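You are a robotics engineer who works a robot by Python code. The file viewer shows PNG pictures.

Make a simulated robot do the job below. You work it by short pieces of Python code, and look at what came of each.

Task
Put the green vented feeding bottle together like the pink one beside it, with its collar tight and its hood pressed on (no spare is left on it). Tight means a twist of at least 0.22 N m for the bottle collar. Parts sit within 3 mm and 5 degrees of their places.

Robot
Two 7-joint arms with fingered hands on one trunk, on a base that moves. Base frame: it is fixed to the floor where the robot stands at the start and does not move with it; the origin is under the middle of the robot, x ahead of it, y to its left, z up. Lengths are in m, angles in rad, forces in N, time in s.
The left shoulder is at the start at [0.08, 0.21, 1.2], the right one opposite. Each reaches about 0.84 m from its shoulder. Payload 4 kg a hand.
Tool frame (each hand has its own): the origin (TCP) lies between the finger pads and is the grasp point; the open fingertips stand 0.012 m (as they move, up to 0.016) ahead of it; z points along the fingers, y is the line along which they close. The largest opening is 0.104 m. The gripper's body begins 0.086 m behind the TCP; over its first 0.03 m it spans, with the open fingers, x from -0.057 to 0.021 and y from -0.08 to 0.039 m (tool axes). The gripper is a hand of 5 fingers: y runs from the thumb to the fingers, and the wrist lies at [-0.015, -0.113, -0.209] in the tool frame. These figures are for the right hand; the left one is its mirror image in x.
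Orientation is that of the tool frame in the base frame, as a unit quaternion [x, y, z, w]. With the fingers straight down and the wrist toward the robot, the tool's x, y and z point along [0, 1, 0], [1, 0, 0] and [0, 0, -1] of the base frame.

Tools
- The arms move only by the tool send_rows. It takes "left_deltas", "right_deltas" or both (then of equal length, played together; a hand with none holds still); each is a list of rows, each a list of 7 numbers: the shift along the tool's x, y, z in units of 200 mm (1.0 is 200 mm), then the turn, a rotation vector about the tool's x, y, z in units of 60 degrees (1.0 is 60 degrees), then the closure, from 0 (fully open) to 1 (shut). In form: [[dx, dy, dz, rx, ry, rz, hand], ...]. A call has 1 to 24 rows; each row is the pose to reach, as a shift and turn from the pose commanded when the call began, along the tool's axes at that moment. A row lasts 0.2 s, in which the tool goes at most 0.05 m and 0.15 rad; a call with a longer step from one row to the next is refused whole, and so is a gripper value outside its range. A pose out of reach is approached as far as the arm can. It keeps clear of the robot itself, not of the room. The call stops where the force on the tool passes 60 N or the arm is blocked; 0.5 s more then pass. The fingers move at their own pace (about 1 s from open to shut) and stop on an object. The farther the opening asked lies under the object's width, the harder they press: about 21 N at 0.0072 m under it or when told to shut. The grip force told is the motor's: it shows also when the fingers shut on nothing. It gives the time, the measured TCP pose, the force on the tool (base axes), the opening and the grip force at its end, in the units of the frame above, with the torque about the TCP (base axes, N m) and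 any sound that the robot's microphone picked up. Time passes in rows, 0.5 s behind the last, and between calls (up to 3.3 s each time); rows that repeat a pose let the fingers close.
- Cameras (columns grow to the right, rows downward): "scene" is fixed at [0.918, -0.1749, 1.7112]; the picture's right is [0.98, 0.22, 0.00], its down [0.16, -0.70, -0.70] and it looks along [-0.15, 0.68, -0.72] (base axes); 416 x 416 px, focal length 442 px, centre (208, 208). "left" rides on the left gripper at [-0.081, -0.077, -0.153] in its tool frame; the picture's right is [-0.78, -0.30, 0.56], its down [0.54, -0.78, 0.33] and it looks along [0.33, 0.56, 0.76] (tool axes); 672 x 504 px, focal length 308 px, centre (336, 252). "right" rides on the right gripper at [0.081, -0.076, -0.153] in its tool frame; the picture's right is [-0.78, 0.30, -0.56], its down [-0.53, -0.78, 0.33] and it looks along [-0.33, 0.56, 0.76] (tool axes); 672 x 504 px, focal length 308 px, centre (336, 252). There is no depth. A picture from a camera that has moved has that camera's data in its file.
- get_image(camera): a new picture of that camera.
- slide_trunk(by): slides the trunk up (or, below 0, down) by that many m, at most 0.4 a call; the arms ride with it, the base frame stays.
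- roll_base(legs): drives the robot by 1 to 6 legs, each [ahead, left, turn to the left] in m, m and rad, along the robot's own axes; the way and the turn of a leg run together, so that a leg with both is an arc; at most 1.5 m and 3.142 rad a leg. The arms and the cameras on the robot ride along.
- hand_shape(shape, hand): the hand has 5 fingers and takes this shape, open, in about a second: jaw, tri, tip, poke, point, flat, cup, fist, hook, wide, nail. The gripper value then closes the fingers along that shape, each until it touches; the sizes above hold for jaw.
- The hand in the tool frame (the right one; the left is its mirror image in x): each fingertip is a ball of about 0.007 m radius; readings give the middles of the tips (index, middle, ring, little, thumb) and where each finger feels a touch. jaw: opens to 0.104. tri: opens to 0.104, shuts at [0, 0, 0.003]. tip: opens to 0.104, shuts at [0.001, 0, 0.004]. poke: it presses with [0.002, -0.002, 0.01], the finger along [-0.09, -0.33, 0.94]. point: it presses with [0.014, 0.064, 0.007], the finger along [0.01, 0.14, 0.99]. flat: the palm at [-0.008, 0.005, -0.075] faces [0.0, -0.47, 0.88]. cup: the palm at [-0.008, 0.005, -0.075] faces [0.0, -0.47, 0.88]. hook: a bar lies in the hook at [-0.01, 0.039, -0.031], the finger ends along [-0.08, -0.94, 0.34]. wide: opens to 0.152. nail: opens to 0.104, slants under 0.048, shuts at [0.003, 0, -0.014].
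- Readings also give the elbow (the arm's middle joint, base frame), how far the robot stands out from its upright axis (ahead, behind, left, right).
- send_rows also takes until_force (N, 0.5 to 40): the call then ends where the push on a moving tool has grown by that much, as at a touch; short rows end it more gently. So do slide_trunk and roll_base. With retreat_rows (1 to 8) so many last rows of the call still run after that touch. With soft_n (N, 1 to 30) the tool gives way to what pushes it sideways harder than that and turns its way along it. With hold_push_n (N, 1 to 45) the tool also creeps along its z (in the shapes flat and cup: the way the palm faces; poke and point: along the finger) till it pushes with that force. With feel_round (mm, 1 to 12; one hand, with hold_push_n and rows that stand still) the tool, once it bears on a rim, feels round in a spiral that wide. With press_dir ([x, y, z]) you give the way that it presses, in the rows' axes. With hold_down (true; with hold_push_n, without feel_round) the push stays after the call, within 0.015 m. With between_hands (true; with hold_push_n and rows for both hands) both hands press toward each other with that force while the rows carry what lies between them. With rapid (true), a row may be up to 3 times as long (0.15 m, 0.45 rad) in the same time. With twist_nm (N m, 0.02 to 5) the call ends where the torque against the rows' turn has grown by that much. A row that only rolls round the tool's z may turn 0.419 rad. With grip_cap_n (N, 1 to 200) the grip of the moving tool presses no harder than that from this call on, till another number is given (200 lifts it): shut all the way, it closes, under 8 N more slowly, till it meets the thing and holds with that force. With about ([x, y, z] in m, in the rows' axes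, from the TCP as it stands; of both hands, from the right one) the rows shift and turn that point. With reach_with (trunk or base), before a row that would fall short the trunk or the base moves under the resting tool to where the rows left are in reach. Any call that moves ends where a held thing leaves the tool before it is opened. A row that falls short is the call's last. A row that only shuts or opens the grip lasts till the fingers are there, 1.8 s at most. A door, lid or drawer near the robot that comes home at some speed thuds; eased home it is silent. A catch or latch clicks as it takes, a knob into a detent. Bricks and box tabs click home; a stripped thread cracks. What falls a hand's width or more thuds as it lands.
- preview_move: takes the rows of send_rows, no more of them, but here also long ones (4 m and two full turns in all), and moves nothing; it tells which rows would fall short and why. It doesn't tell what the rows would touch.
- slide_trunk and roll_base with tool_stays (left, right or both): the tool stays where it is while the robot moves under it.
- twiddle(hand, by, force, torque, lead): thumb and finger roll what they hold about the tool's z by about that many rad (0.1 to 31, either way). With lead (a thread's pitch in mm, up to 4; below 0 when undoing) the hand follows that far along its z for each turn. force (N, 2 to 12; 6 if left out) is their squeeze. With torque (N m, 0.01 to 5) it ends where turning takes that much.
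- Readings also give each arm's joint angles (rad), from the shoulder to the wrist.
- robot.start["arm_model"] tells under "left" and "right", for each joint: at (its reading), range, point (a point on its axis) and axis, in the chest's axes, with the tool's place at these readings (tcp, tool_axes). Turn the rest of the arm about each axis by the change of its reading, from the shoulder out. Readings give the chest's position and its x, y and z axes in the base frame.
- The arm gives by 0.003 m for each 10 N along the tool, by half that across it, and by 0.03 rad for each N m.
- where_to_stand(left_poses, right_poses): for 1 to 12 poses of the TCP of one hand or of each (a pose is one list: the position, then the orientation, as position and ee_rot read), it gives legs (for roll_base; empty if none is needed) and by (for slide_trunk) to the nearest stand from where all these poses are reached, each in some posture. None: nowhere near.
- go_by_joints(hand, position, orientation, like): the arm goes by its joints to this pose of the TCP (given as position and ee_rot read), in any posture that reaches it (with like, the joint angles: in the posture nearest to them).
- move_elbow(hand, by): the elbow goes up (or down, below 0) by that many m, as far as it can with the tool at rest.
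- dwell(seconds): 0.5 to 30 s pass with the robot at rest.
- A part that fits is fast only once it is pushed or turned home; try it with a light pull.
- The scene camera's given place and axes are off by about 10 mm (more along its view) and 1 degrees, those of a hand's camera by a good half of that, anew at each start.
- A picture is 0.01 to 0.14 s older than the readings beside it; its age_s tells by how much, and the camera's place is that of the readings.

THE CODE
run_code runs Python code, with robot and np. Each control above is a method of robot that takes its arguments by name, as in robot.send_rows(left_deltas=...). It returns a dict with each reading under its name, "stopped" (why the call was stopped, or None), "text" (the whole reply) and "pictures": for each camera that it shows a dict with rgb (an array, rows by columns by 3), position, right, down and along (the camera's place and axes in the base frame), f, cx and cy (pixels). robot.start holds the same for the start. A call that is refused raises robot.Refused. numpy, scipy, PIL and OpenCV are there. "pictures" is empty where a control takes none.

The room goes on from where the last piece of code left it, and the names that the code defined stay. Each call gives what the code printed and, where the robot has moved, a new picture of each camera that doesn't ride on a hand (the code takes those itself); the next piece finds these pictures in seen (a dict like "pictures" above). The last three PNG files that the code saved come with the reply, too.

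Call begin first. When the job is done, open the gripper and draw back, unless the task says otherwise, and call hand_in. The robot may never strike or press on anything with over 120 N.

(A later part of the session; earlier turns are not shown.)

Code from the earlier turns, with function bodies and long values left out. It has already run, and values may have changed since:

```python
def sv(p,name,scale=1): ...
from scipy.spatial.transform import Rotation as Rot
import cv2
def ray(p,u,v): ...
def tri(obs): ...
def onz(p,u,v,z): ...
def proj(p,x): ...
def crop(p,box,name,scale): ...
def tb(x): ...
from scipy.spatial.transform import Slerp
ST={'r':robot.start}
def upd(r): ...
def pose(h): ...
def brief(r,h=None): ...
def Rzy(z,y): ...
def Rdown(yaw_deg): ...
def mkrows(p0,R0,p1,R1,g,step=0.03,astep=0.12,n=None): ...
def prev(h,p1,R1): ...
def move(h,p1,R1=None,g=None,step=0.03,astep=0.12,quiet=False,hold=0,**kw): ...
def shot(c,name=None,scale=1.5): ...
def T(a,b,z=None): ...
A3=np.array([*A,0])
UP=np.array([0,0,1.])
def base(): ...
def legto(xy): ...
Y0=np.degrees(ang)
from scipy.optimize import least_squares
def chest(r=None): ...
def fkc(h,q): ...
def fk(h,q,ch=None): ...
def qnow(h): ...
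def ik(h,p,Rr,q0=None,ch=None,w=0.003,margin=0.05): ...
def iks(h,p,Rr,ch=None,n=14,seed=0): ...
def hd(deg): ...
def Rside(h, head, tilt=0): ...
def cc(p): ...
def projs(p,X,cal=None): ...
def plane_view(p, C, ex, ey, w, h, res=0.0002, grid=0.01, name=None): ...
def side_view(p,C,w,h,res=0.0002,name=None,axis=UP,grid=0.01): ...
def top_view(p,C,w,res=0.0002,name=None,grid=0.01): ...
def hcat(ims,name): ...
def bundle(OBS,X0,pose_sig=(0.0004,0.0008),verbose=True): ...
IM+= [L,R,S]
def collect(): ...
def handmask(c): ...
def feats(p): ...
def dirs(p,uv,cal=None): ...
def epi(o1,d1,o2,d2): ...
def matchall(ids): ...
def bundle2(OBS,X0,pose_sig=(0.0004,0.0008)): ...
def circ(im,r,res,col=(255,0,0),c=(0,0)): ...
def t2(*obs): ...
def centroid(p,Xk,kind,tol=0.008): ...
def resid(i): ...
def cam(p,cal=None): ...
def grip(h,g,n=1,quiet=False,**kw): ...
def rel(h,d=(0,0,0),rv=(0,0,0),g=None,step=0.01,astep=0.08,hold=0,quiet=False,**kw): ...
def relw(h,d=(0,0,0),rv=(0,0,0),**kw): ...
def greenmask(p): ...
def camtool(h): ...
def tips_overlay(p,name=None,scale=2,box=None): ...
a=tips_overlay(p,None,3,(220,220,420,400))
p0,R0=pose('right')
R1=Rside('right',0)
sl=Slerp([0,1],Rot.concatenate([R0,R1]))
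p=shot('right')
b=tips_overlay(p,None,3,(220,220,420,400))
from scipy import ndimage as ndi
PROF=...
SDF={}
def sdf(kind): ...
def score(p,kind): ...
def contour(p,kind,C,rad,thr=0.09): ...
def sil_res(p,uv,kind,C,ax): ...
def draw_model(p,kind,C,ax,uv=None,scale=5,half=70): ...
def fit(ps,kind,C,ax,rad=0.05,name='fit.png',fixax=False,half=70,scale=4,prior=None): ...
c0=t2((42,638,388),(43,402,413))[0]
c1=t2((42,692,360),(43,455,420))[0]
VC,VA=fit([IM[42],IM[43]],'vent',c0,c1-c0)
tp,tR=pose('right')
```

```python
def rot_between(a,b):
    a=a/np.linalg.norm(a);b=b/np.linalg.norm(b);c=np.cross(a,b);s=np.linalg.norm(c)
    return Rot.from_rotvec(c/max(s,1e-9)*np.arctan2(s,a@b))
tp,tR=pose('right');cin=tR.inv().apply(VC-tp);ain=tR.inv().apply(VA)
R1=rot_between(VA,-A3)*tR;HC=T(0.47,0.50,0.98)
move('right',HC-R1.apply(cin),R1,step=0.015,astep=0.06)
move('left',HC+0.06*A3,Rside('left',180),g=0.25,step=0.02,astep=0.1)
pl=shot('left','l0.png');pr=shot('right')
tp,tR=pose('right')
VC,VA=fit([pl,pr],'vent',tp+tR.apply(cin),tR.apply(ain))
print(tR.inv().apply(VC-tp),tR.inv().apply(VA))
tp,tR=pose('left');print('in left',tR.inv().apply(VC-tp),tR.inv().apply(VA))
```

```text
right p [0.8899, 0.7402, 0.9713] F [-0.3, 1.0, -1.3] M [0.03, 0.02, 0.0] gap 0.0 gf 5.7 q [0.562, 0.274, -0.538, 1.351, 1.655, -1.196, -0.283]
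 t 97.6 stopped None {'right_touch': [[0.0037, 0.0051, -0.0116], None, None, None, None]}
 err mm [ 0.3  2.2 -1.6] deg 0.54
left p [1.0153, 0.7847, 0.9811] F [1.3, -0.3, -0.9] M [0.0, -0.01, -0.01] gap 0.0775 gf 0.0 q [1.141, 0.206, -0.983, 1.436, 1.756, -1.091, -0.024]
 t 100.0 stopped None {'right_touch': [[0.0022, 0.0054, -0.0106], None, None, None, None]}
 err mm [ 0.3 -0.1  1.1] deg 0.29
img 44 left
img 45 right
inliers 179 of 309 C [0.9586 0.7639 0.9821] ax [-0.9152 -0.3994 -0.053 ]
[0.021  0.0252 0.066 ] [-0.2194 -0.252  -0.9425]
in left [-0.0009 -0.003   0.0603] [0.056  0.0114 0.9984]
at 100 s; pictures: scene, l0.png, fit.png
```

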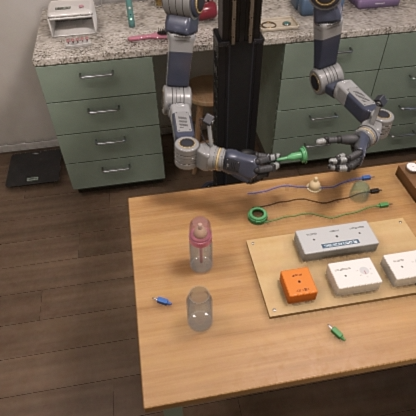

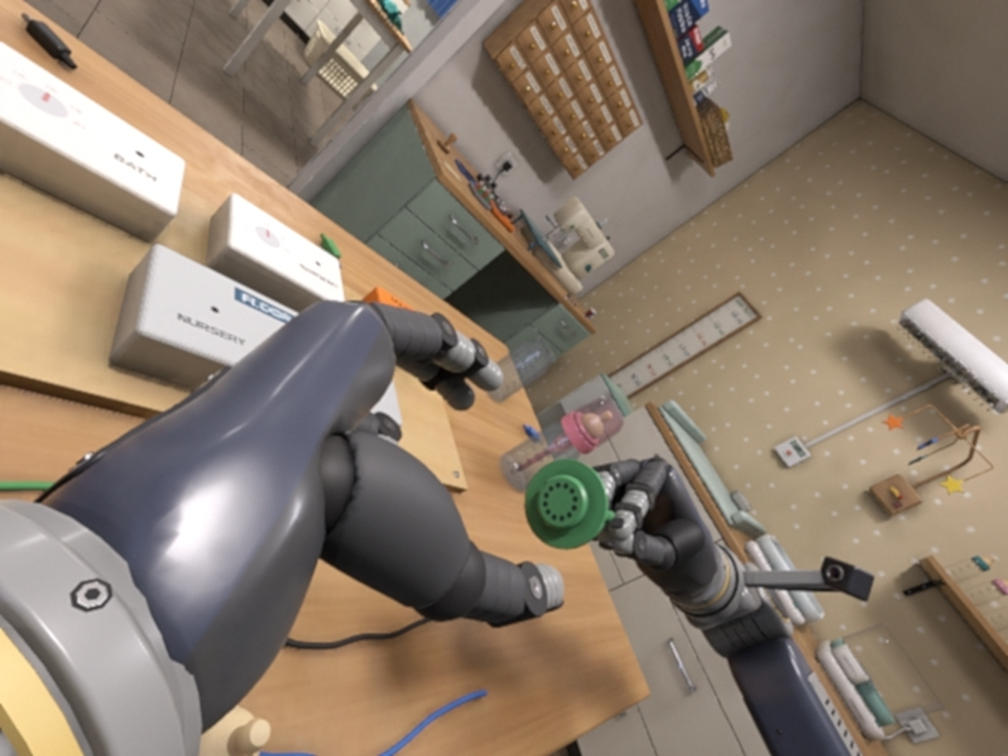

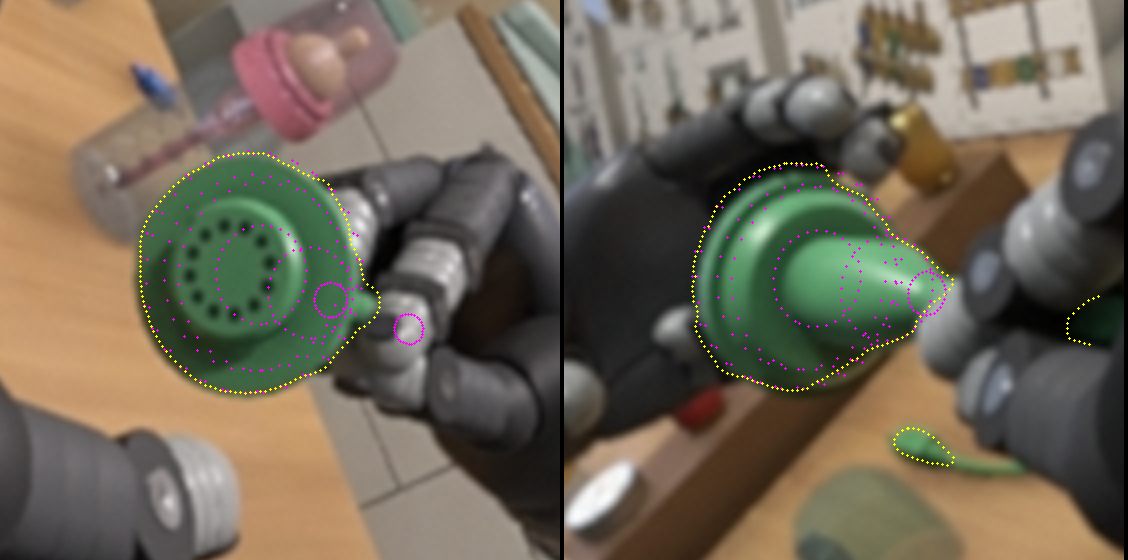

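```python
tp,tR=pose('left');c=tR.inv().apply(VC-tp)
rel('left',c-[0,0.0007,0.0022],rv=[0,0.03,0],g=0.35,step=0.012)
pl=shot('left');pr=shot('right')
def draw_tips(im,p,hand,x0,y0,scale):
    tp,tR=pose(hand)
    for t in np.array(ST['r'][hand+'_fingertips'])[[0,1,4]]:
        X=tp+tR.apply(t);uv=(projs(p,X)[0]-[x0,y0])*scale;d=(X-cam(p)[0])@cam(p)[1][:,2]
        cv2.circle(im,(int(uv[0]),int(uv[1])),int(0.007*308/d*scale),(0,255,255),1)
    return im
def model_tips(ps,kind,C,ax,hand,name='fit.png',scale=4,half=80):
    out=[]
    for p in ps:
        im=draw_model(p,kind,C,ax,None,scale,half);c=projs(p,C+ax*0.02)[0]
        out.append(draw_tips(im,p,hand,int(c[0]-half),int(c[1]-half),scale))
    hcat(out,name)
VC,VA=fit([pl,pr],'vent',VC,VA,name=None)
tp,tR=pose('left');print('in left',tR.inv().apply(VC-tp),tR.inv().apply(VA))
model_tips([pl,pr],'vent',VC,VA,'left')
```

```text
left p [0.9599, 0.7633, 0.9824] F [-1.0, -0.7, -0.5] M [-0.02, 0.0, 0.0] gap 0.068 gf 0.0 q [1.056, 0.134, -1.023, 1.511, 1.656, -0.96, 0.007]
 t 101.4 stopped None {'right_touch': [[0.0031, 0.0053, -0.0108], None, None, None, None]}
img 46 left
img 47 right
inliers 167 of 351 C [0.9581 0.7643 0.981 ] ax [-0.9261 -0.3769 -0.0134]
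in left [ 0.0013 -0.0016  0.0013] [-0.0104 -0.0105  0.9999]
at 101 s; pictures: scene, fit.png
```

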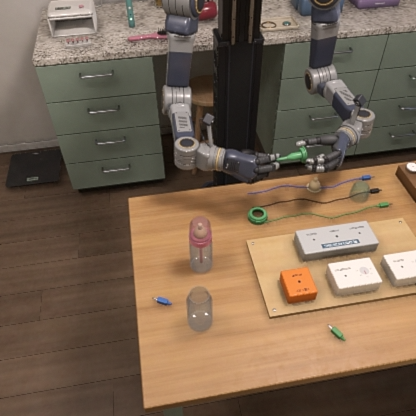

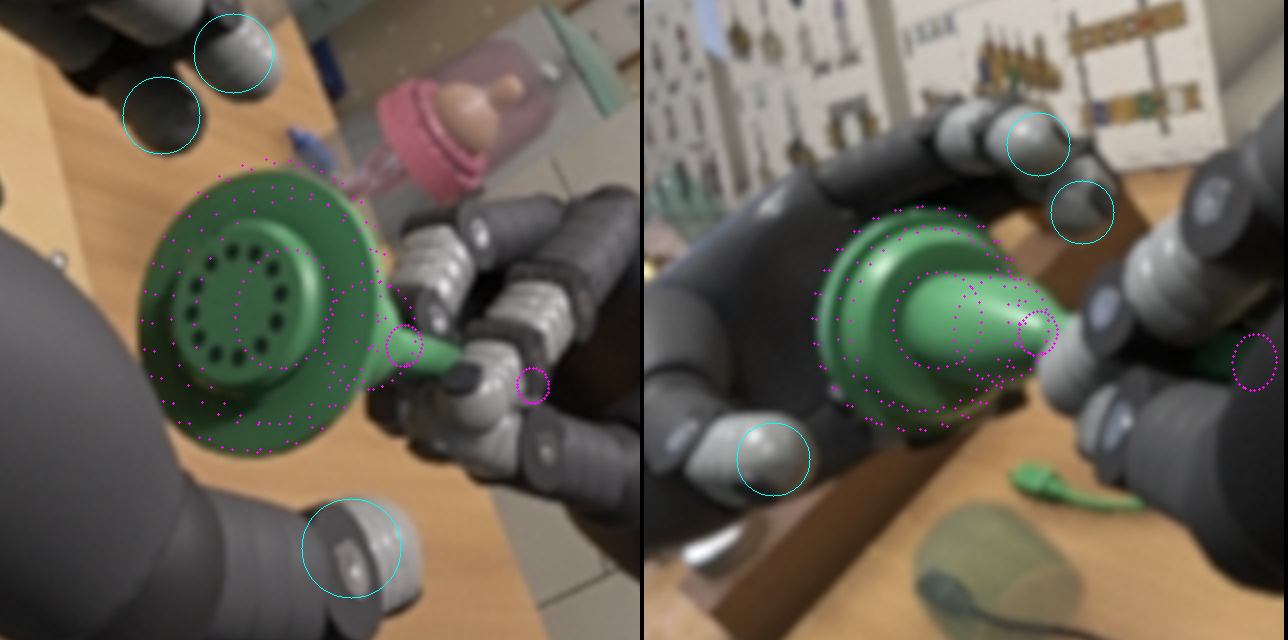

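```python
rel('left',[0.001,-0.003,-0.0005],g=0.45,hold=2)
r=grip('left',1.0,n=2,grip_cap_n=5)
pl=shot('left');pr=shot('right')
VC,VA=fit([pl,pr],'vent',VC,VA,name=None)
tp,tR=pose('left');print('in left',tR.inv().apply(VC-tp),tR.inv().apply(VA))
model_tips([pl,pr],'vent',VC,VA,'left')
```

```text
left p [0.9596, 0.7675, 0.9803] F [0.3, 0.9, 0.2] M [0.0, 0.0, 0.0] gap 0.0559 gf 0.2 q [1.073, 0.113, -1.018, 1.518, 1.642, -0.981, 0.002]
 t 102.5 stopped None {'right_touch': [[0.003, 0.0048, -0.011], None, None, None, None]}
left p [0.9594, 0.7674, 0.9806] F [-0.9, -0.2, 0.6] M [0.0, 0.04, -0.06] gap 0.0392 gf 3.7 q [1.073, 0.113, -1.018, 1.52, 1.642, -0.981, 0.003]
 t 104.2 stopped None {'left_touch': [[-0.0073, 0.0201, 0.0032], [0.0073, 0.0211, 0.0021], None, None, [0.0003, -0.0219, 0.0037]], 'right_touch': [[0.0037, 0.0049, -0.0105], None, None, None, None]}
  tips [[-0.0085, 0.0255, 0.0047], [0.0087, 0.0257, 0.004], [0.0255, -0.007, -0.0605], [0.0357, -0.0063, -0.0651], [0.0004, -0.0294, 0.003]]
img 48 left
img 49 right
inliers 172 of 353 C [0.9566 0.7668 0.9815] ax [-0.9093 -0.4159 -0.0128]
in left [-0.001  -0.0006  0.0028] [-0.0106  0.0333  0.9994]
at 104 s; pictures: scene, fit.png
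```

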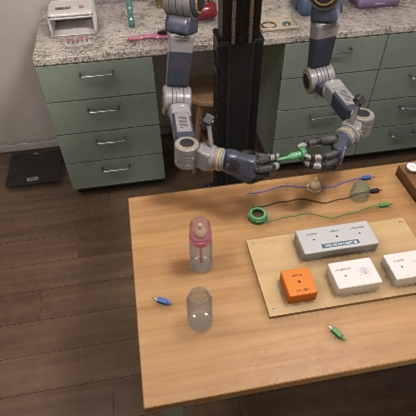

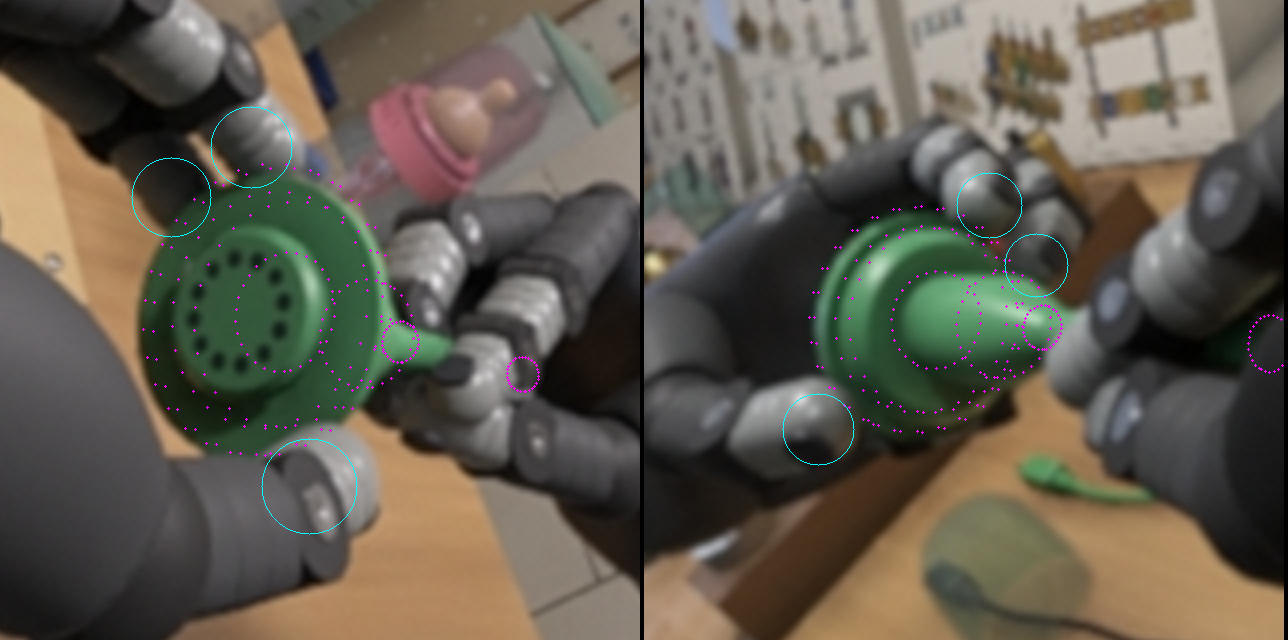

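```python
r=grip('left',1.0,n=3,grip_cap_n=9)
ims=[]
def cropim(p,box,s): return cv2.resize(np.asarray(p['rgb']).astype(np.uint8)[box[1]:box[3],box[0]:box[2]],None,fx=s,fy=s,interpolation=cv2.INTER_CUBIC)
ims.append(cropim(shot('left'),(300,250,460,410),2.5))
for k in range(2):
    r=relw('right',VA*0.003,step=0.001,hold=1);brief(r,'left')
    ims.append(cropim(shot('left'),(300,250,460,410),2.5))
hcat(ims,'a.png')
```

```text
left p [0.9593, 0.7675, 0.9806] F [-0.9, 0.9, 0.6] M [0.0, 0.0, -0.05] gap 0.0383 gf 8.8 q [1.072, 0.115, -1.018, 1.518, 1.642, -0.981, 0.003]
 t 105.3 stopped None {'left_touch': [[-0.0076, 0.0203, 0.0016], [0.0062, 0.0219, 0.0004], None, None, [-0.0002, -0.0225, 0.0024]], 'right_touch': [[0.0023, 0.0054, -0.0125], [-0.0042, 0.0062, -0.0014], None, None, None]}
  tips [[-0.0073, 0.0232, 0.0037], [0.0086, 0.025, 0.0034], [0.0252, -0.0041, -0.0646], [0.0378, -0.0063, -0.0705], [0.0003, -0.0282, 0.0034]]
img 50 left
right p [0.8869, 0.7364, 0.9705] F [-0.1, -0.2, -0.2] M [0.03, 0.02, -0.01] gap 0.0 gf 7.9 q [0.6, 0.288, -0.585, 1.344, 1.672, -1.19, -0.286]
 t 106.8 stopped stopped in row 4 (left hand): the held thing left the tool; the commanded pose is now the measured one {'heard': 'thud, thud, thud'}
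left p [0.9595, 0.7674, 0.9807] F [0.4, -0.9, -0.5] M [0.04, -0.01, 0.05] gap 0.0097 gf 0.1 q [1.073, 0.113, -1.018, 1.52, 1.642, -0.981, 0.002]
 t 106.8 stopped stopped in row 4 (left hand): the held thing left the tool; the commanded pose is now the measured one {'heard': 'thud, thud, thud'}
img 51 left
right p [0.8846, 0.7369, 0.9719] F [0.2, -0.1, 1.3] M [-0.01, -0.01, 0.02] gap 0.0 gf 7.7 q [0.606, 0.288, -0.581, 1.344, 1.672, -1.199, -0.286]
 t 108.8 stopped None {}
left p [0.9595, 0.7674, 0.9806] F [-0.1, 0.6, -0.3] M [-0.02, -0.02, 0.03] gap 0.0 gf 8.8 q [1.073, 0.113, -1.018, 1.52, 1.642, -0.981, 0.002]
 t 108.8 stopped None {}
img 52 left
at 109 s; pictures: scene, a.png
```

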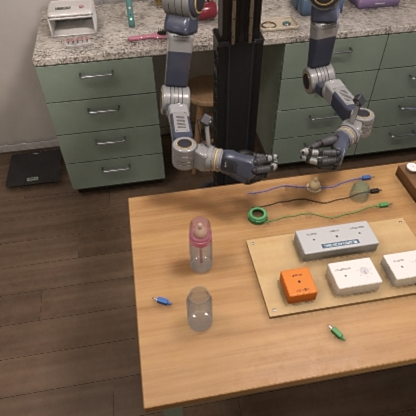

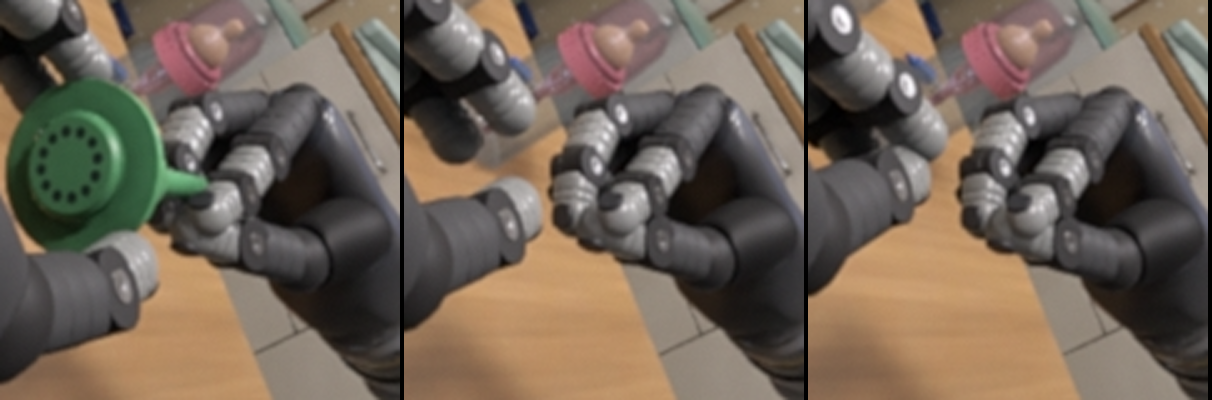

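```python
ps=shot('scene','s.png',3)
move('left',T(0.66,0.58,1.05),Rdown(Y0-90-30),g=0.0)
move('right',T(0.22,0.58,1.07),Rdown(Y0-90+30),g=0.0)
shot('left','l0.png');shot('right','r0.png')
```

```text
img 53 scene
left p [1.1033, 0.9102, 1.05] F [-0.7, 0.4, 0.1] M [0.0, 0.02, 0.0] gap 0.097 gf 0.0 q [1.218, 0.913, -1.045, 2.117, 1.119, -1.641, 0.019]
 t 115.1 stopped None {}
 err mm [-0.7  1.4  0. ] deg 0.14
right p [0.6992, 0.7393, 1.0694] F [-0.1, 0.2, 1.1] M [-0.04, -0.01, -0.02] gap 0.0974 gf 0.2 q [0.949, 0.827, -0.799, 2.131, 0.998, -1.843, 0.047]
 t 118.1 stopped None {}
 err mm [ 1.1  0.3 -0.6] deg 0.17
img 54 left
img 55 right
at 119 s; pictures: scene, s.png, l0.png, r0.png
```

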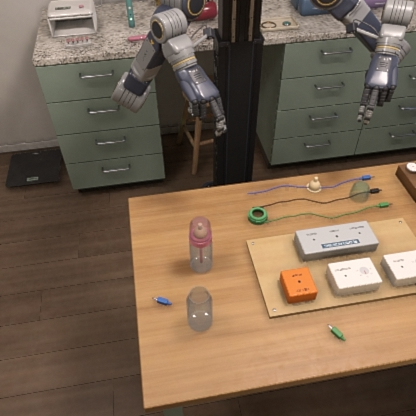

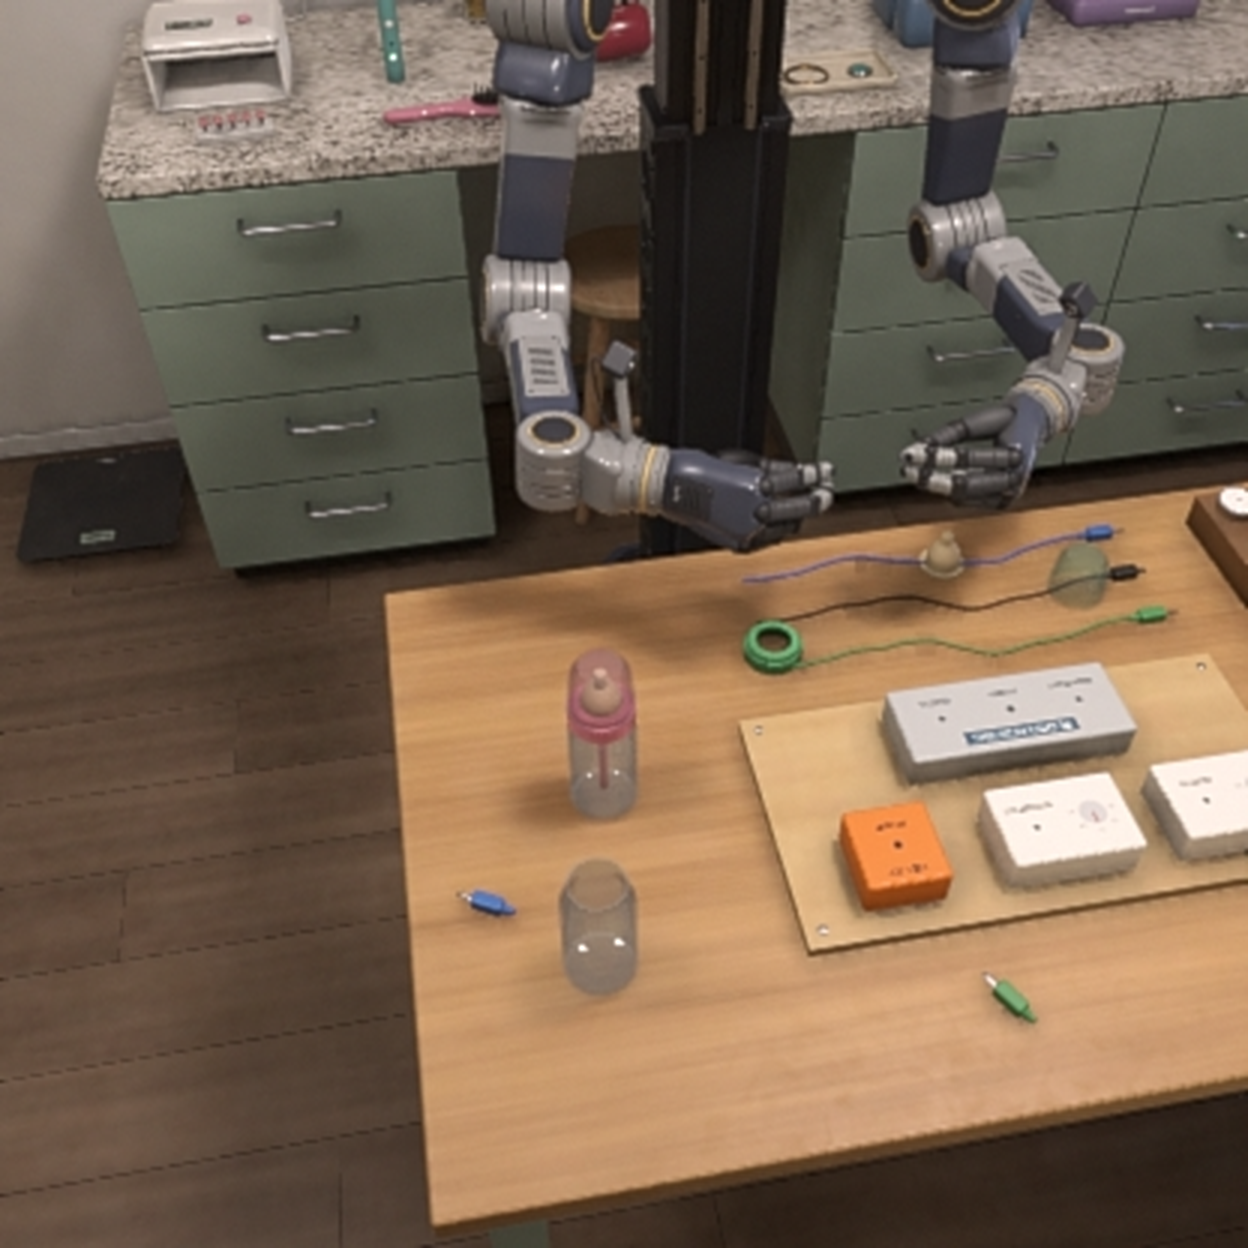

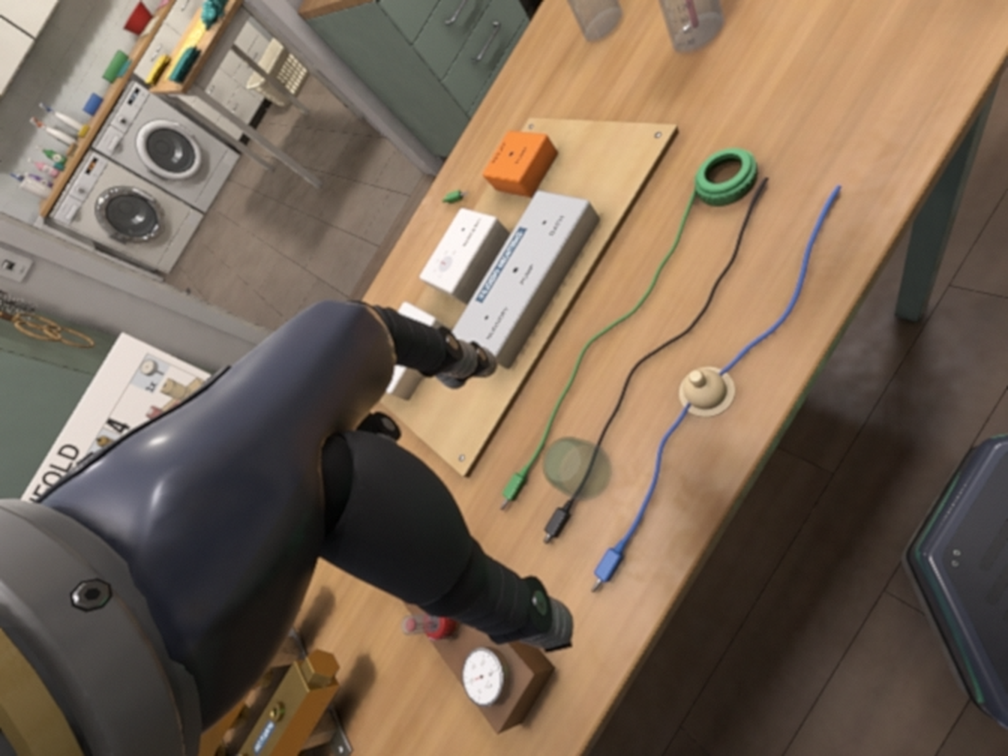

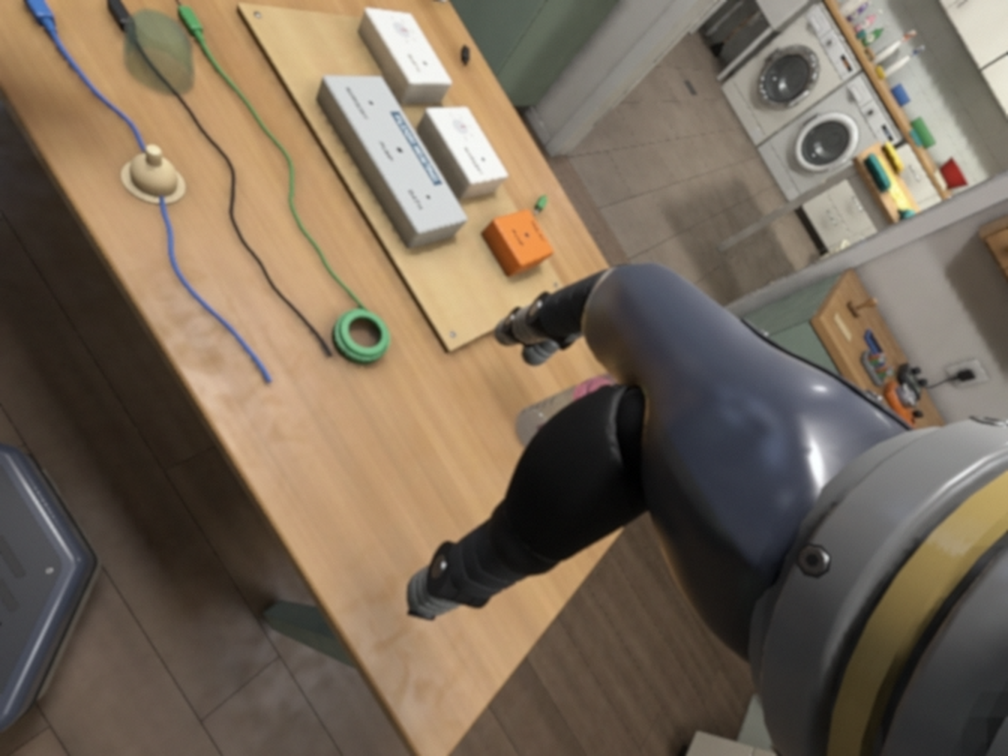

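```python
prev('left',T(0.72,0.74,1.02),Rdown(Y0-175))
prev('right',T(0.12,0.74,1.02),Rdown(Y0-5))
move('left',T(0.72,0.74,1.02),Rdown(Y0-175))
move('right',T(0.12,0.74,1.02),Rdown(Y0-5))
shot('left','l0.png');shot('right','r0.png')
```

```text
every row is in reach
left fingertips at the last pose, as now bent (base frame): [[1.045, 1.06, 1.016], [1.05, 1.042, 1.016], [1.116, 1.059, 1.076], [1.123, 1.05, 1.083], [1.15, 1.105, 1.02]]
every row is in reach
right fingertips at the last pose, as now bent (base frame): [[0.596, 0.874, 1.018], [0.602, 0.857, 1.017], [0.544, 0.822, 1.076], [0.546, 0.811, 1.083], [0.486, 0.83, 1.02]]
left p [1.0992, 1.0761, 1.0227] F [-0.7, 0.1, 0.0] M [0.02, 0.02, 0.02] gap 0.097 gf 0.1 q [1.772, 0.953, -1.234, 2.077, 1.799, -1.908, -1.11]
 t 123.4 stopped None {}
 err mm [ 1.5 -3.4  2.7] deg 0.23
right p [0.5421, 0.8481, 1.0188] F [0.3, -0.7, 0.0] M [0.05, 0.01, -0.03] gap 0.0974 gf 0.1 q [1.806, 0.963, -1.234, 2.037, 1.808, -1.932, -1.178]
 t 125.6 stopped None {}
 err mm [-2.   0.1 -1.2] deg 0.34
img 56 left
img 57 right
at 126 s; pictures: scene, l0.png, r0.png
```

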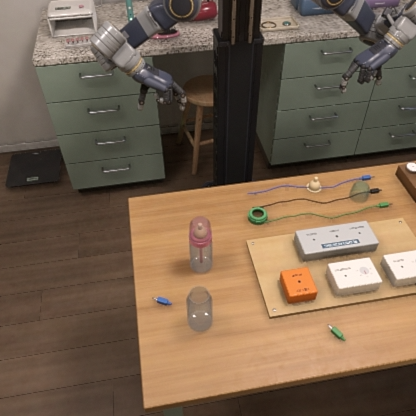

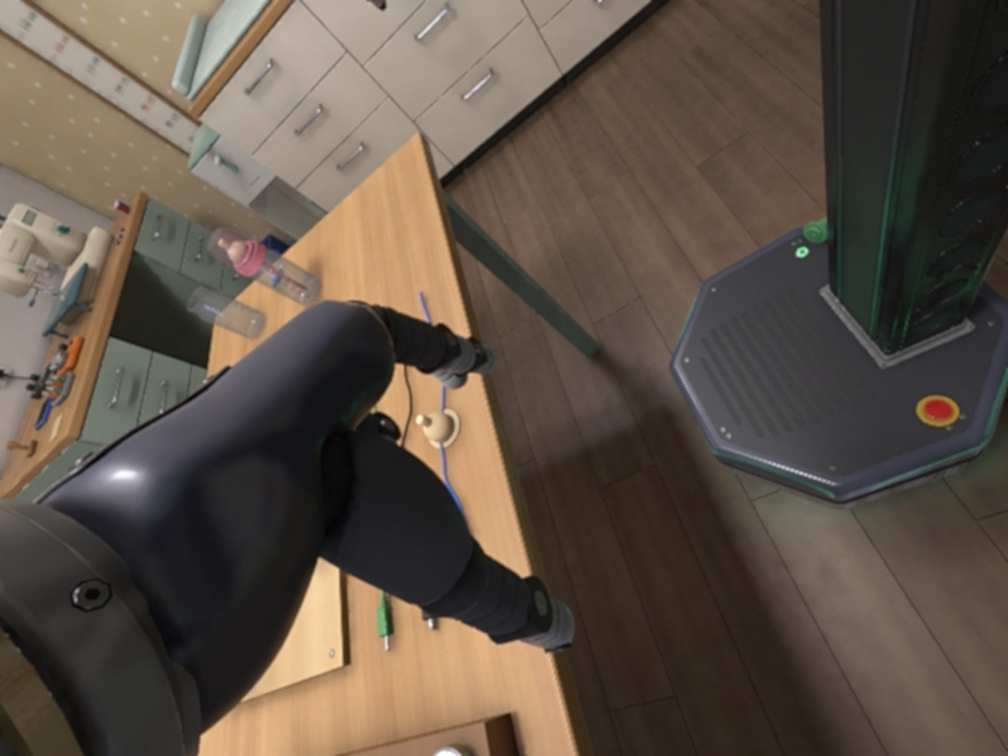

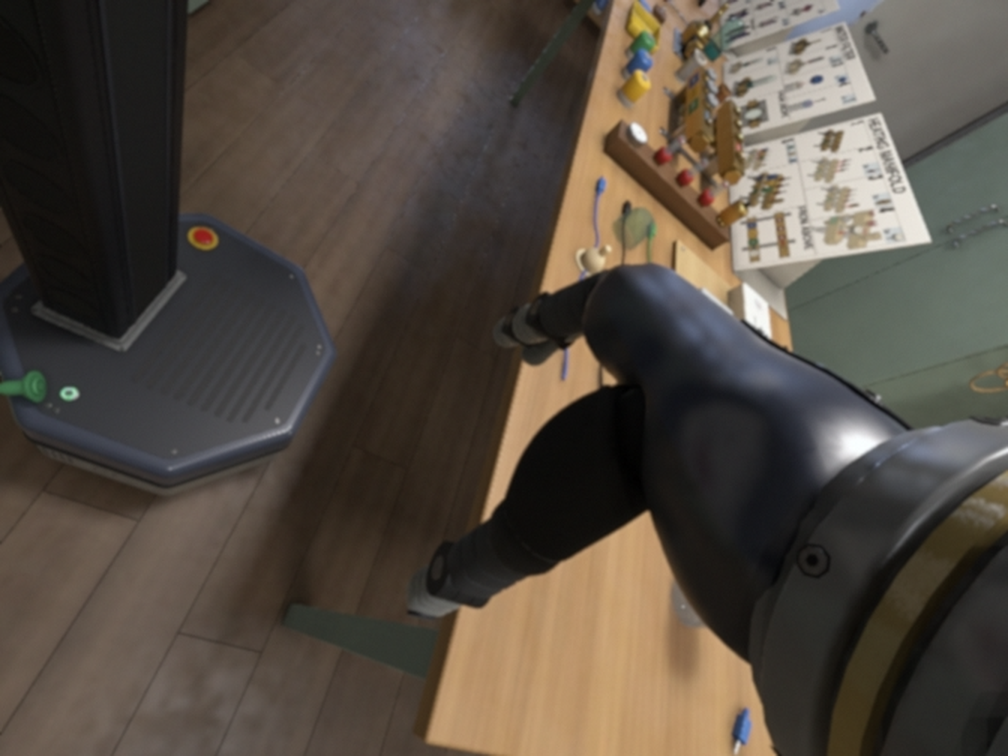

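```python
def rb(x):
    bx,by,h=base();d=np.array(x[:2])-[bx,by];return np.array([np.cos(h)*d[0]+np.sin(h)*d[1],-np.sin(h)*d[0]+np.cos(h)*d[1],x[2]])
def wb(f,l,z):
    bx,by,h=base();return np.array([bx+np.cos(h)*f-np.sin(h)*l,by+np.sin(h)*f+np.cos(h)*l,z])
for n,o in dict(flange=[(56,816,232),(57,35,386)],led=[(56,802,252),(57,69,394)],estop=[(56,937,409),(57,203,236)],frontR=[(56,672,366),(57,292,436)],colFR=[(56,822,290),(57,121,349)],colFL=[(56,885,365),(57,185,274)]).items():
    x,e=t2(*o);print(n,x,e,rb(x))
hcat([cropim(IM[56],(500,120,600,220),6),cropim(IM[57],(0,210,100,310),6)],'a.png')
print(ST['r']['trunk travel left (down, up)'])
```

```text
flange [0.5052 1.2312 0.2681] [0.0005, 0.0005] [-0.1082 -0.1991  0.2681]
led [0.5289 1.2049 0.2472] [0.0004, 0.0004] [-0.0748 -0.1875  0.2472]
estop [0.8657 1.3453 0.2559] [0.0008, 0.0008] [-0.0737  0.1774  0.2559]
frontR [0.7277 0.9434 0.2294] [0.0023, 0.0023] [ 0.2433 -0.1055  0.2294]
colFR [0.6235 1.2269 0.253 ] [0.0002, 0.0002] [-0.0584 -0.0917  0.253 ]
colFL [0.7867 1.2934 0.2583] [0.0004, 0.0004] [-0.0565  0.0845  0.2583]
[-0.624, 0.216]
at 126 s; pictures: a.png
```

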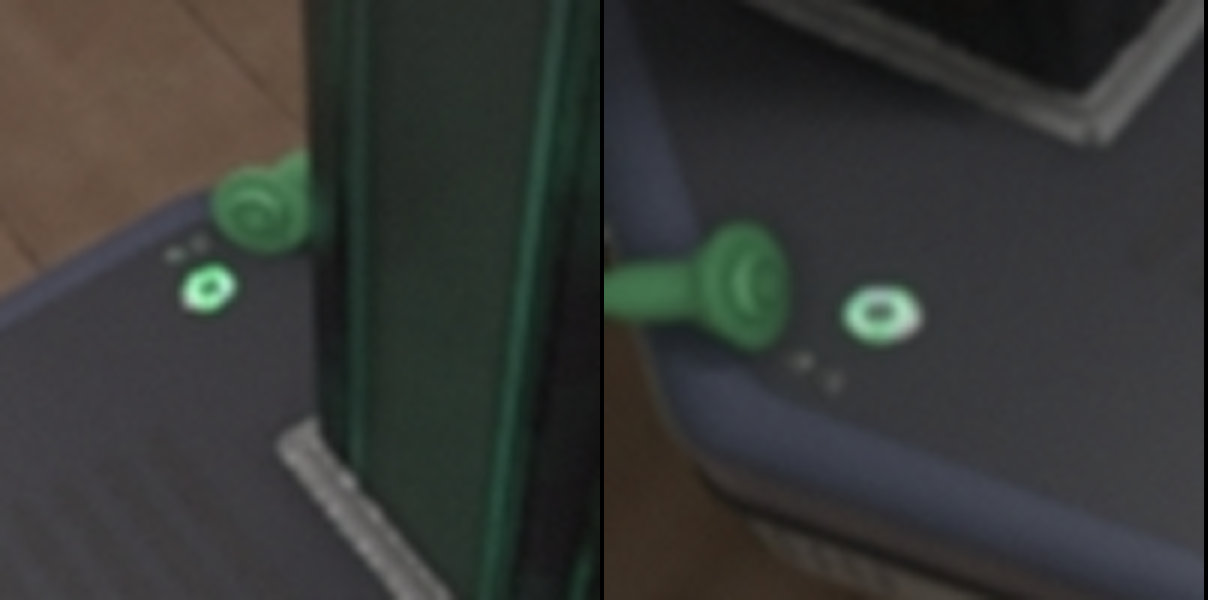

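```python
def rdir(f,l,z=0):
    h=base()[2];return np.array([np.cos(h)*f-np.sin(h)*l,np.sin(h)*f+np.cos(h)*l,z])
def Rgrasp(xdir,roll):
    x=np.array(xdir,float);x/=np.linalg.norm(x);z=-UP-x*(-UP@x);z/=np.linalg.norm(z);y=np.cross(z,x)
    return Rot.from_matrix(np.column_stack([x,y,z]))*Rot.from_rotvec([np.radians(roll),0,0])
c,Rc=chest()
for dz in (-0.25,-0.35):
  for z,l in ((0.45,-0.30),(0.268,-0.21)):
    Rg=Rgrasp(rdir(0.9,0.4),20)
    print('dz',dz,'z',z,'wrist',rb(wb(-0.12,l,z)+Rg.apply([-0.015,-0.113,-0.209])))
    for q,e,m in iks('right',wb(-0.12,l,z),Rg,ch=(c+[0,0,dz],Rc),n=4): print('  ',q,rb(e),round(m,2))
r=robot.where_to_stand(right_poses=[list(wb(-0.12,-0.21,0.268))+list(Rg.as_quat())]);print(r['text'])
print(rb(pose('left')[0]),rb(pose('right')[0]),rb(np.array(ST['r']['left_elbow'])),rb(np.array(ST['r']['right_elbow'])))
```

```text
dz -0.25 z 0.45 wrist [-0.1478 -0.2744  0.685 ]
   [ 0.7161 -1.036   0.7708  1.5898  1.1263 -0.6934 -0.8255] [-0.1094 -0.0308  0.8576] 0.12
   [1.77   0.9024 2.2739 1.5883 2.5135 1.3215 0.4022] [ 0.0473 -0.4575  0.8218] 0.1
   [-1.5261 -0.7563 -0.9448  1.5886  2.6648  1.4188  0.5619] [ 0.0872 -0.4309  0.7876] 0.2
dz -0.25 z 0.268 wrist [-0.1478 -0.1844  0.503 ]
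   [ 1.0263 -0.4318  1.1749  0.7334  1.1255 -0.7228 -1.923 ] [ 0.0287 -0.0928  0.729 ] 0.7
   [-0.7698 -0.4205 -1.2015  0.7308  2.6594  0.9503  0.3655] [ 0.0013 -0.3188  0.7269] 0.2
dz -0.35 z 0.45 wrist [-0.1478 -0.2744  0.685 ]
   [ 0.9314 -1.0329  1.0123  1.8953  1.0863 -1.0921 -0.8534] [-0.0616  0.0056  0.7537] 0.12
   [ 0.9738 -0.9748  1.0396  1.8945 -2.0858  1.152   2.2492] [-0.0468  0.0041  0.7382] 0.18
   [-1.548  -0.872  -1.082   1.8945  2.5497  1.6855  0.5608] [ 0.0928 -0.4521  0.7119] 0.28
dz -0.35 z 0.268 wrist [-0.1478 -0.1844  0.503 ]
   [-0.5317 -0.9972 -0.5506  1.2825 -1.0457 -0.8632  2.9396] [-0.1391 -0.3569  0.7491] 0.06
   [ 1.0248 -0.8634  0.7194  1.281   1.2646 -0.6457 -1.4045] [-0.0304 -0.0056  0.7147] 0.29
   [-1.2005 -0.535  -0.971   1.2793  2.744   1.2975  0.3482] [ 0.0373 -0.3733  0.6454] 0.12
legs: [[-0.075, 0.075, 0.0]]
by: -0.3
[0.265  0.2881 1.0229] [ 0.2593 -0.3135  1.0188] [0.0209 0.4394 1.0685] [ 0.0075 -0.4433  1.0697]
at 128 s; pictures: scene
```

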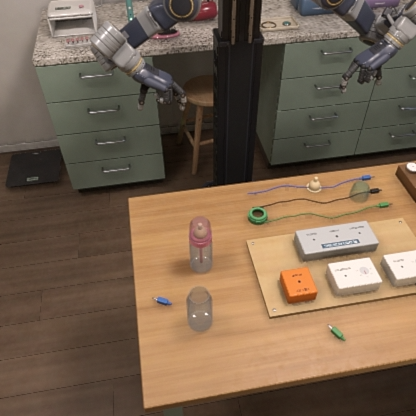

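```python
move('left',wb(0.22,0.36,1.05),Rdown(Y0-140))
move('right',wb(0.18,-0.36,0.95),Rdown(Y0-20))
r=upd(robot.slide_trunk(by=-0.25));brief(r);print(rb(np.array(r['left_elbow'])),rb(np.array(r['right_elbow'])))
shot('right','r0.png')
```

```text
left p [1.1156, 1.0992, 1.0324] F [-0.2, -0.1, 0.5] M [-0.04, -0.01, -0.02] gap 0.097 gf 0.1 q [1.866, 0.866, -1.103, 2.107, 1.765, -2.0, -1.018]
 t 131.8 stopped None {}
 err mm [-32.2 -46.  -17.6] deg 23.53
right p [0.5307, 0.8564, 1.0092] F [0.2, -0.6, 0.1] M [-0.03, 0.0, -0.03] gap 0.0974 gf 0.1 q [1.862, 0.867, -1.211, 2.053, 1.733, -2.007, -1.199]
 t 132.5 stopped None {}
 err mm [ 62.2 -46.8  59.2] deg 12.99
left p [1.1148, 1.0985, 0.7818] F [-0.2, 0.5, 0.8] M [-0.02, -0.02, -0.01] gap 0.097 gf 0.0 q [1.866, 0.846, -1.105, 2.107, 1.745, -2.011, -1.025]
right p [0.5318, 0.8574, 0.7606] F [0.1, -0.6, -0.1] M [0.03, 0.01, 0.02] gap 0.0974 gf 0.1 q [1.861, 0.859, -1.211, 2.051, 1.723, -2.012, -1.203]
 t 136.1 stopped None {}
[0.0033 0.4107 0.7947] [ 0.0036 -0.4227  0.8007]
img 58 right
at 136 s; pictures: scene, r0.png
```

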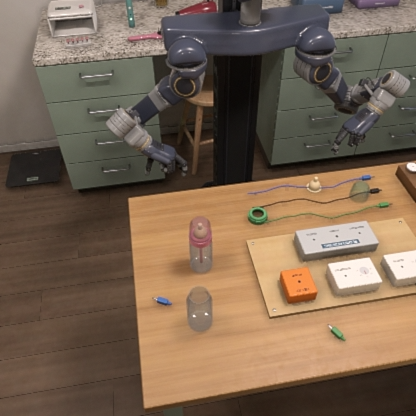

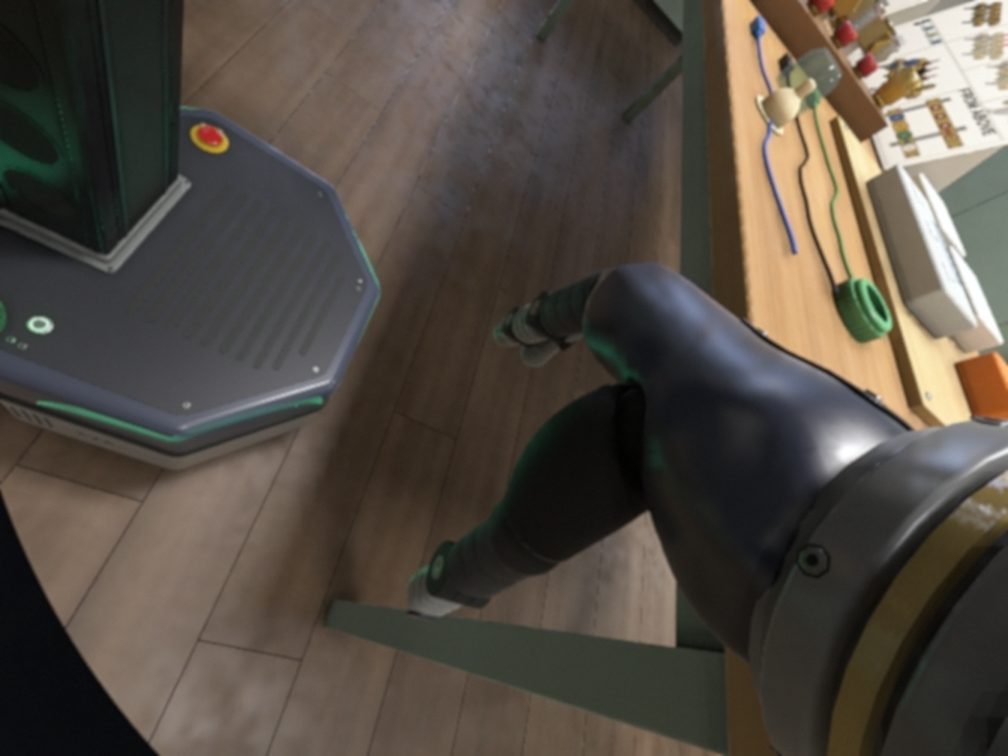

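```python
c0=t2((56,816,232),(57,35,386))[0];c1=onz(cc(IM[57]),1/1.5,388/1.5,0.262);print(rb(c1))
VC,VA=fit([IM[56],IM[57]],'vent',c0,c1-c0,half=40,scale=6)
print(rb(VC),rb(VC+0.1*VA))
G=VC+0.02*VA;hx=VA*[1,1,0];hx/=np.linalg.norm(hx)
for sgn in (-1,1):
  for roll in (-20,0,20,40):
    for dz in (0.0,0.05):
        Rg=Rgrasp(sgn*hx,roll)
        r=robot.where_to_stand(right_poses=[list(G+[0,0,dz])+list(Rg.as_quat())])
        print(sgn,roll,dz,'wrist',rb(G+Rg.apply([-0.015,-0.113,-0.209])),r['text'].replace('\n',' '))
```

```text
[-0.1385 -0.2173  0.262 ]
inliers 41 of 153 C [0.5065 1.2296 0.2662] ax [-0.7264  0.5319 -0.4353]
[-0.1063 -0.1986  0.2662] [-0.1834 -0.2449  0.2227]
-1 -20 0.0 wrist [-0.226  -0.0633  0.4153] legs: [[-0.075, 0.15, 0.0]] by: -0.2
-1 -20 0.05 wrist [-0.226  -0.0633  0.4153] legs: [[0.0, 0.075, 0.0]] by: -0.2
-1 0 0.0 wrist [-0.1927 -0.1187  0.4665] legs: [[-0.075, 0.15, 0.0]] by: -0.1
-1 0 0.05 wrist [-0.1927 -0.1187  0.4665] legs: [] by: -0.1
-1 20 0.0 wrist [-0.1524 -0.1858  0.4926] legs: [[0.0, 0.075, 0.0]] by: -0.1
-1 20 0.05 wrist [-0.1524 -0.1858  0.4926] legs: [] by: -0.1
-1 40 0.0 wrist [-0.1099 -0.2565  0.4903] legs: [[0.0, 0.075, 0.0]] by: -0.1
-1 40 0.05 wrist [-0.1099 -0.2565  0.4903] legs: [] by: -0.1
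1 -20 0.0 wrist [-0.0173 -0.3524  0.4153] legs: [[0.0, 0.075, 0.0]] by: -0.2
1 -20 0.05 wrist [-0.0173 -0.3524  0.4153] legs: [] by: -0.1
1 0 0.0 wrist [-0.0506 -0.297   0.4665] legs: [[0.075, 0.075, 0.0]] by: -0.2
1 0 0.05 wrist [-0.0506 -0.297   0.4665] legs: [] by: -0.1
1 20 0.0 wrist [-0.091  -0.2299  0.4926] legs: [[0.0, 0.15, 0.0]] by: -0.1
1 20 0.05 wrist [-0.091  -0.2299  0.4926] legs: [] by: -0.1
1 40 0.0 wrist [-0.1334 -0.1592  0.4903] legs: [[0.0, 0.15, 0.0]] by: -0.1
1 40 0.05 wrist [-0.1334 -0.1592  0.4903] legs: [] by: -0.1
at 139 s; pictures: scene, fit.png
```

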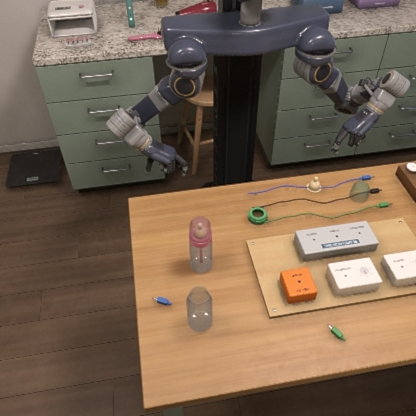

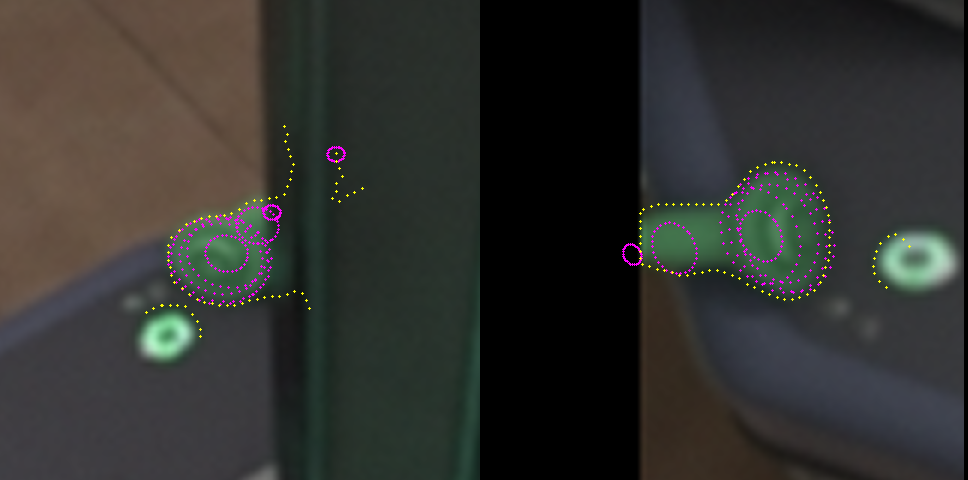

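```python
for sgn,roll in ((-1,10),(-1,25),(-1,45),(1,-10),(1,10)):
    out=[]
    for dz in (0.01,0.02,0.03,0.04):
        Rg=Rgrasp(sgn*hx,roll)
        r=robot.where_to_stand(right_poses=[list(G+[0,0,dz])+list(Rg.as_quat())]);out.append((dz,r['text'].replace('\n',' ')))
    print(sgn,roll,out)
print(rb(G))
prev('right',wb(0.12,-0.38,0.50),Rdown(Y0-10))
Rg=Rgrasp(-hx,25)
for q,e,m in iks('right',wb(-0.10,-0.27,0.36),Rg,n=12): print('  ',q,rb(e),round(m,2))
```

```text
-1 10 [(0.01, 'legs: [[0.0, 0.075, 0.0]] by: -0.1'), (0.02, 'legs: [] by: -0.1'), (0.03, 'legs: [] by: -0.1'), (0.04, 'legs: [] by: -0.1')]
-1 25 [(0.01, 'legs: [[0.0, 0.075, 0.0]] by: -0.1'), (0.02, 'legs: [[0.0, 0.075, 0.0]] by: -0.1'), (0.03, 'legs: [[0.0, 0.075, 0.0]] by: -0.1'), (0.04, 'legs: [] by: -0.1')]
-1 45 [(0.01, 'legs: [[0.0, 0.075, 0.0]] by: -0.1'), (0.02, 'legs: [[0.075, 0.0, 0.0]] by: -0.1'), (0.03, 'legs: [[0.0, 0.075, 0.0]] by: -0.1'), (0.04, 'legs: [[0.0, 0.075, 0.0]] by: -0.1')]
1 -10 [(0.01, 'legs: [[0.075, 0.0, 0.0]] by: -0.2'), (0.02, 'legs: [] by: -0.1'), (0.03, 'legs: [] by: -0.1'), (0.04, 'legs: [] by: -0.1')]
1 10 [(0.01, 'legs: [[0.075, 0.075, 0.0]] by: -0.1'), (0.02, 'legs: [] by: -0.1'), (0.03, 'legs: [] by: -0.1'), (0.04, 'legs: [] by: -0.1')]
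[-0.1217 -0.2078  0.2575]
right hand would fall short: row 1, 2, 3, 4, 5, 6, 7, 8 (row 1: joint 1, 6 at its end (1 is at the shoulder); short by 0.036 m and 0.0 rad; another posture of the arm reaches the last pose; with reach_with the robot looks for a place from which the rows are in reach)
right fingertips at the last pose, as now bent (base frame): [[0.482, 0.971, 0.496], [0.487, 0.953, 0.495], [0.426, 0.923, 0.554], [0.428, 0.912, 0.561], [0.369, 0.936, 0.497]]
   [ 0.072  -1.0873  0.2343  1.2992  0.4936 -0.0983  0.3698] [-0.1943 -0.1916  0.8794] 0.06
   [1.6567 0.654  2.349  1.2982 2.6549 1.087  0.3871] [ 0.0765 -0.4107  0.7722] 0.21
   [-1.5693 -0.6021 -0.8182  1.2985  2.7179  1.1186  0.4582] [ 0.0932 -0.3978  0.7624] 0.14
   [-0.0024 -1.1011  0.18    1.2991 -0.145  -0.0858  1.1004] [-0.1972 -0.2131  0.8834] 0.05
   [ 0.0903 -1.0832  0.2497  1.298  -2.4904  0.1073 -2.952 ] [-0.1932 -0.1864  0.8782] 0.05
   [ 0.5502 -0.9135  0.5644  1.2998  1.0552 -0.4665 -0.8055] [-0.1259 -0.0774  0.832 ] 0.24
   [ 1.198  -0.5346  0.8393  1.2996  0.7206 -0.9171 -1.3589] [ 0.0339 -0.058   0.751 ] 0.62
   [ 0.9623  0.3158  2.3623  1.2989 -0.0692 -1.2128 -2.2787] [ 0.1518 -0.2962  0.7214] 0.2
   [-0.0178 -1.1019  0.1672  1.2973 -0.3127 -0.0895  1.2868] [-0.1973 -0.2176  0.8836] 0.05
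   [ 0.049  -1.0919  0.2192  1.299  -2.7873  0.0907 -2.6042] [-0.1954 -0.1982  0.8807] 0.06
   [ 1.3254 -0.4652  0.8502  1.2988  0.6522 -0.9764 -1.4491] [ 0.0589 -0.0709  0.7401] 0.54
at 142 s; pictures: scene
```

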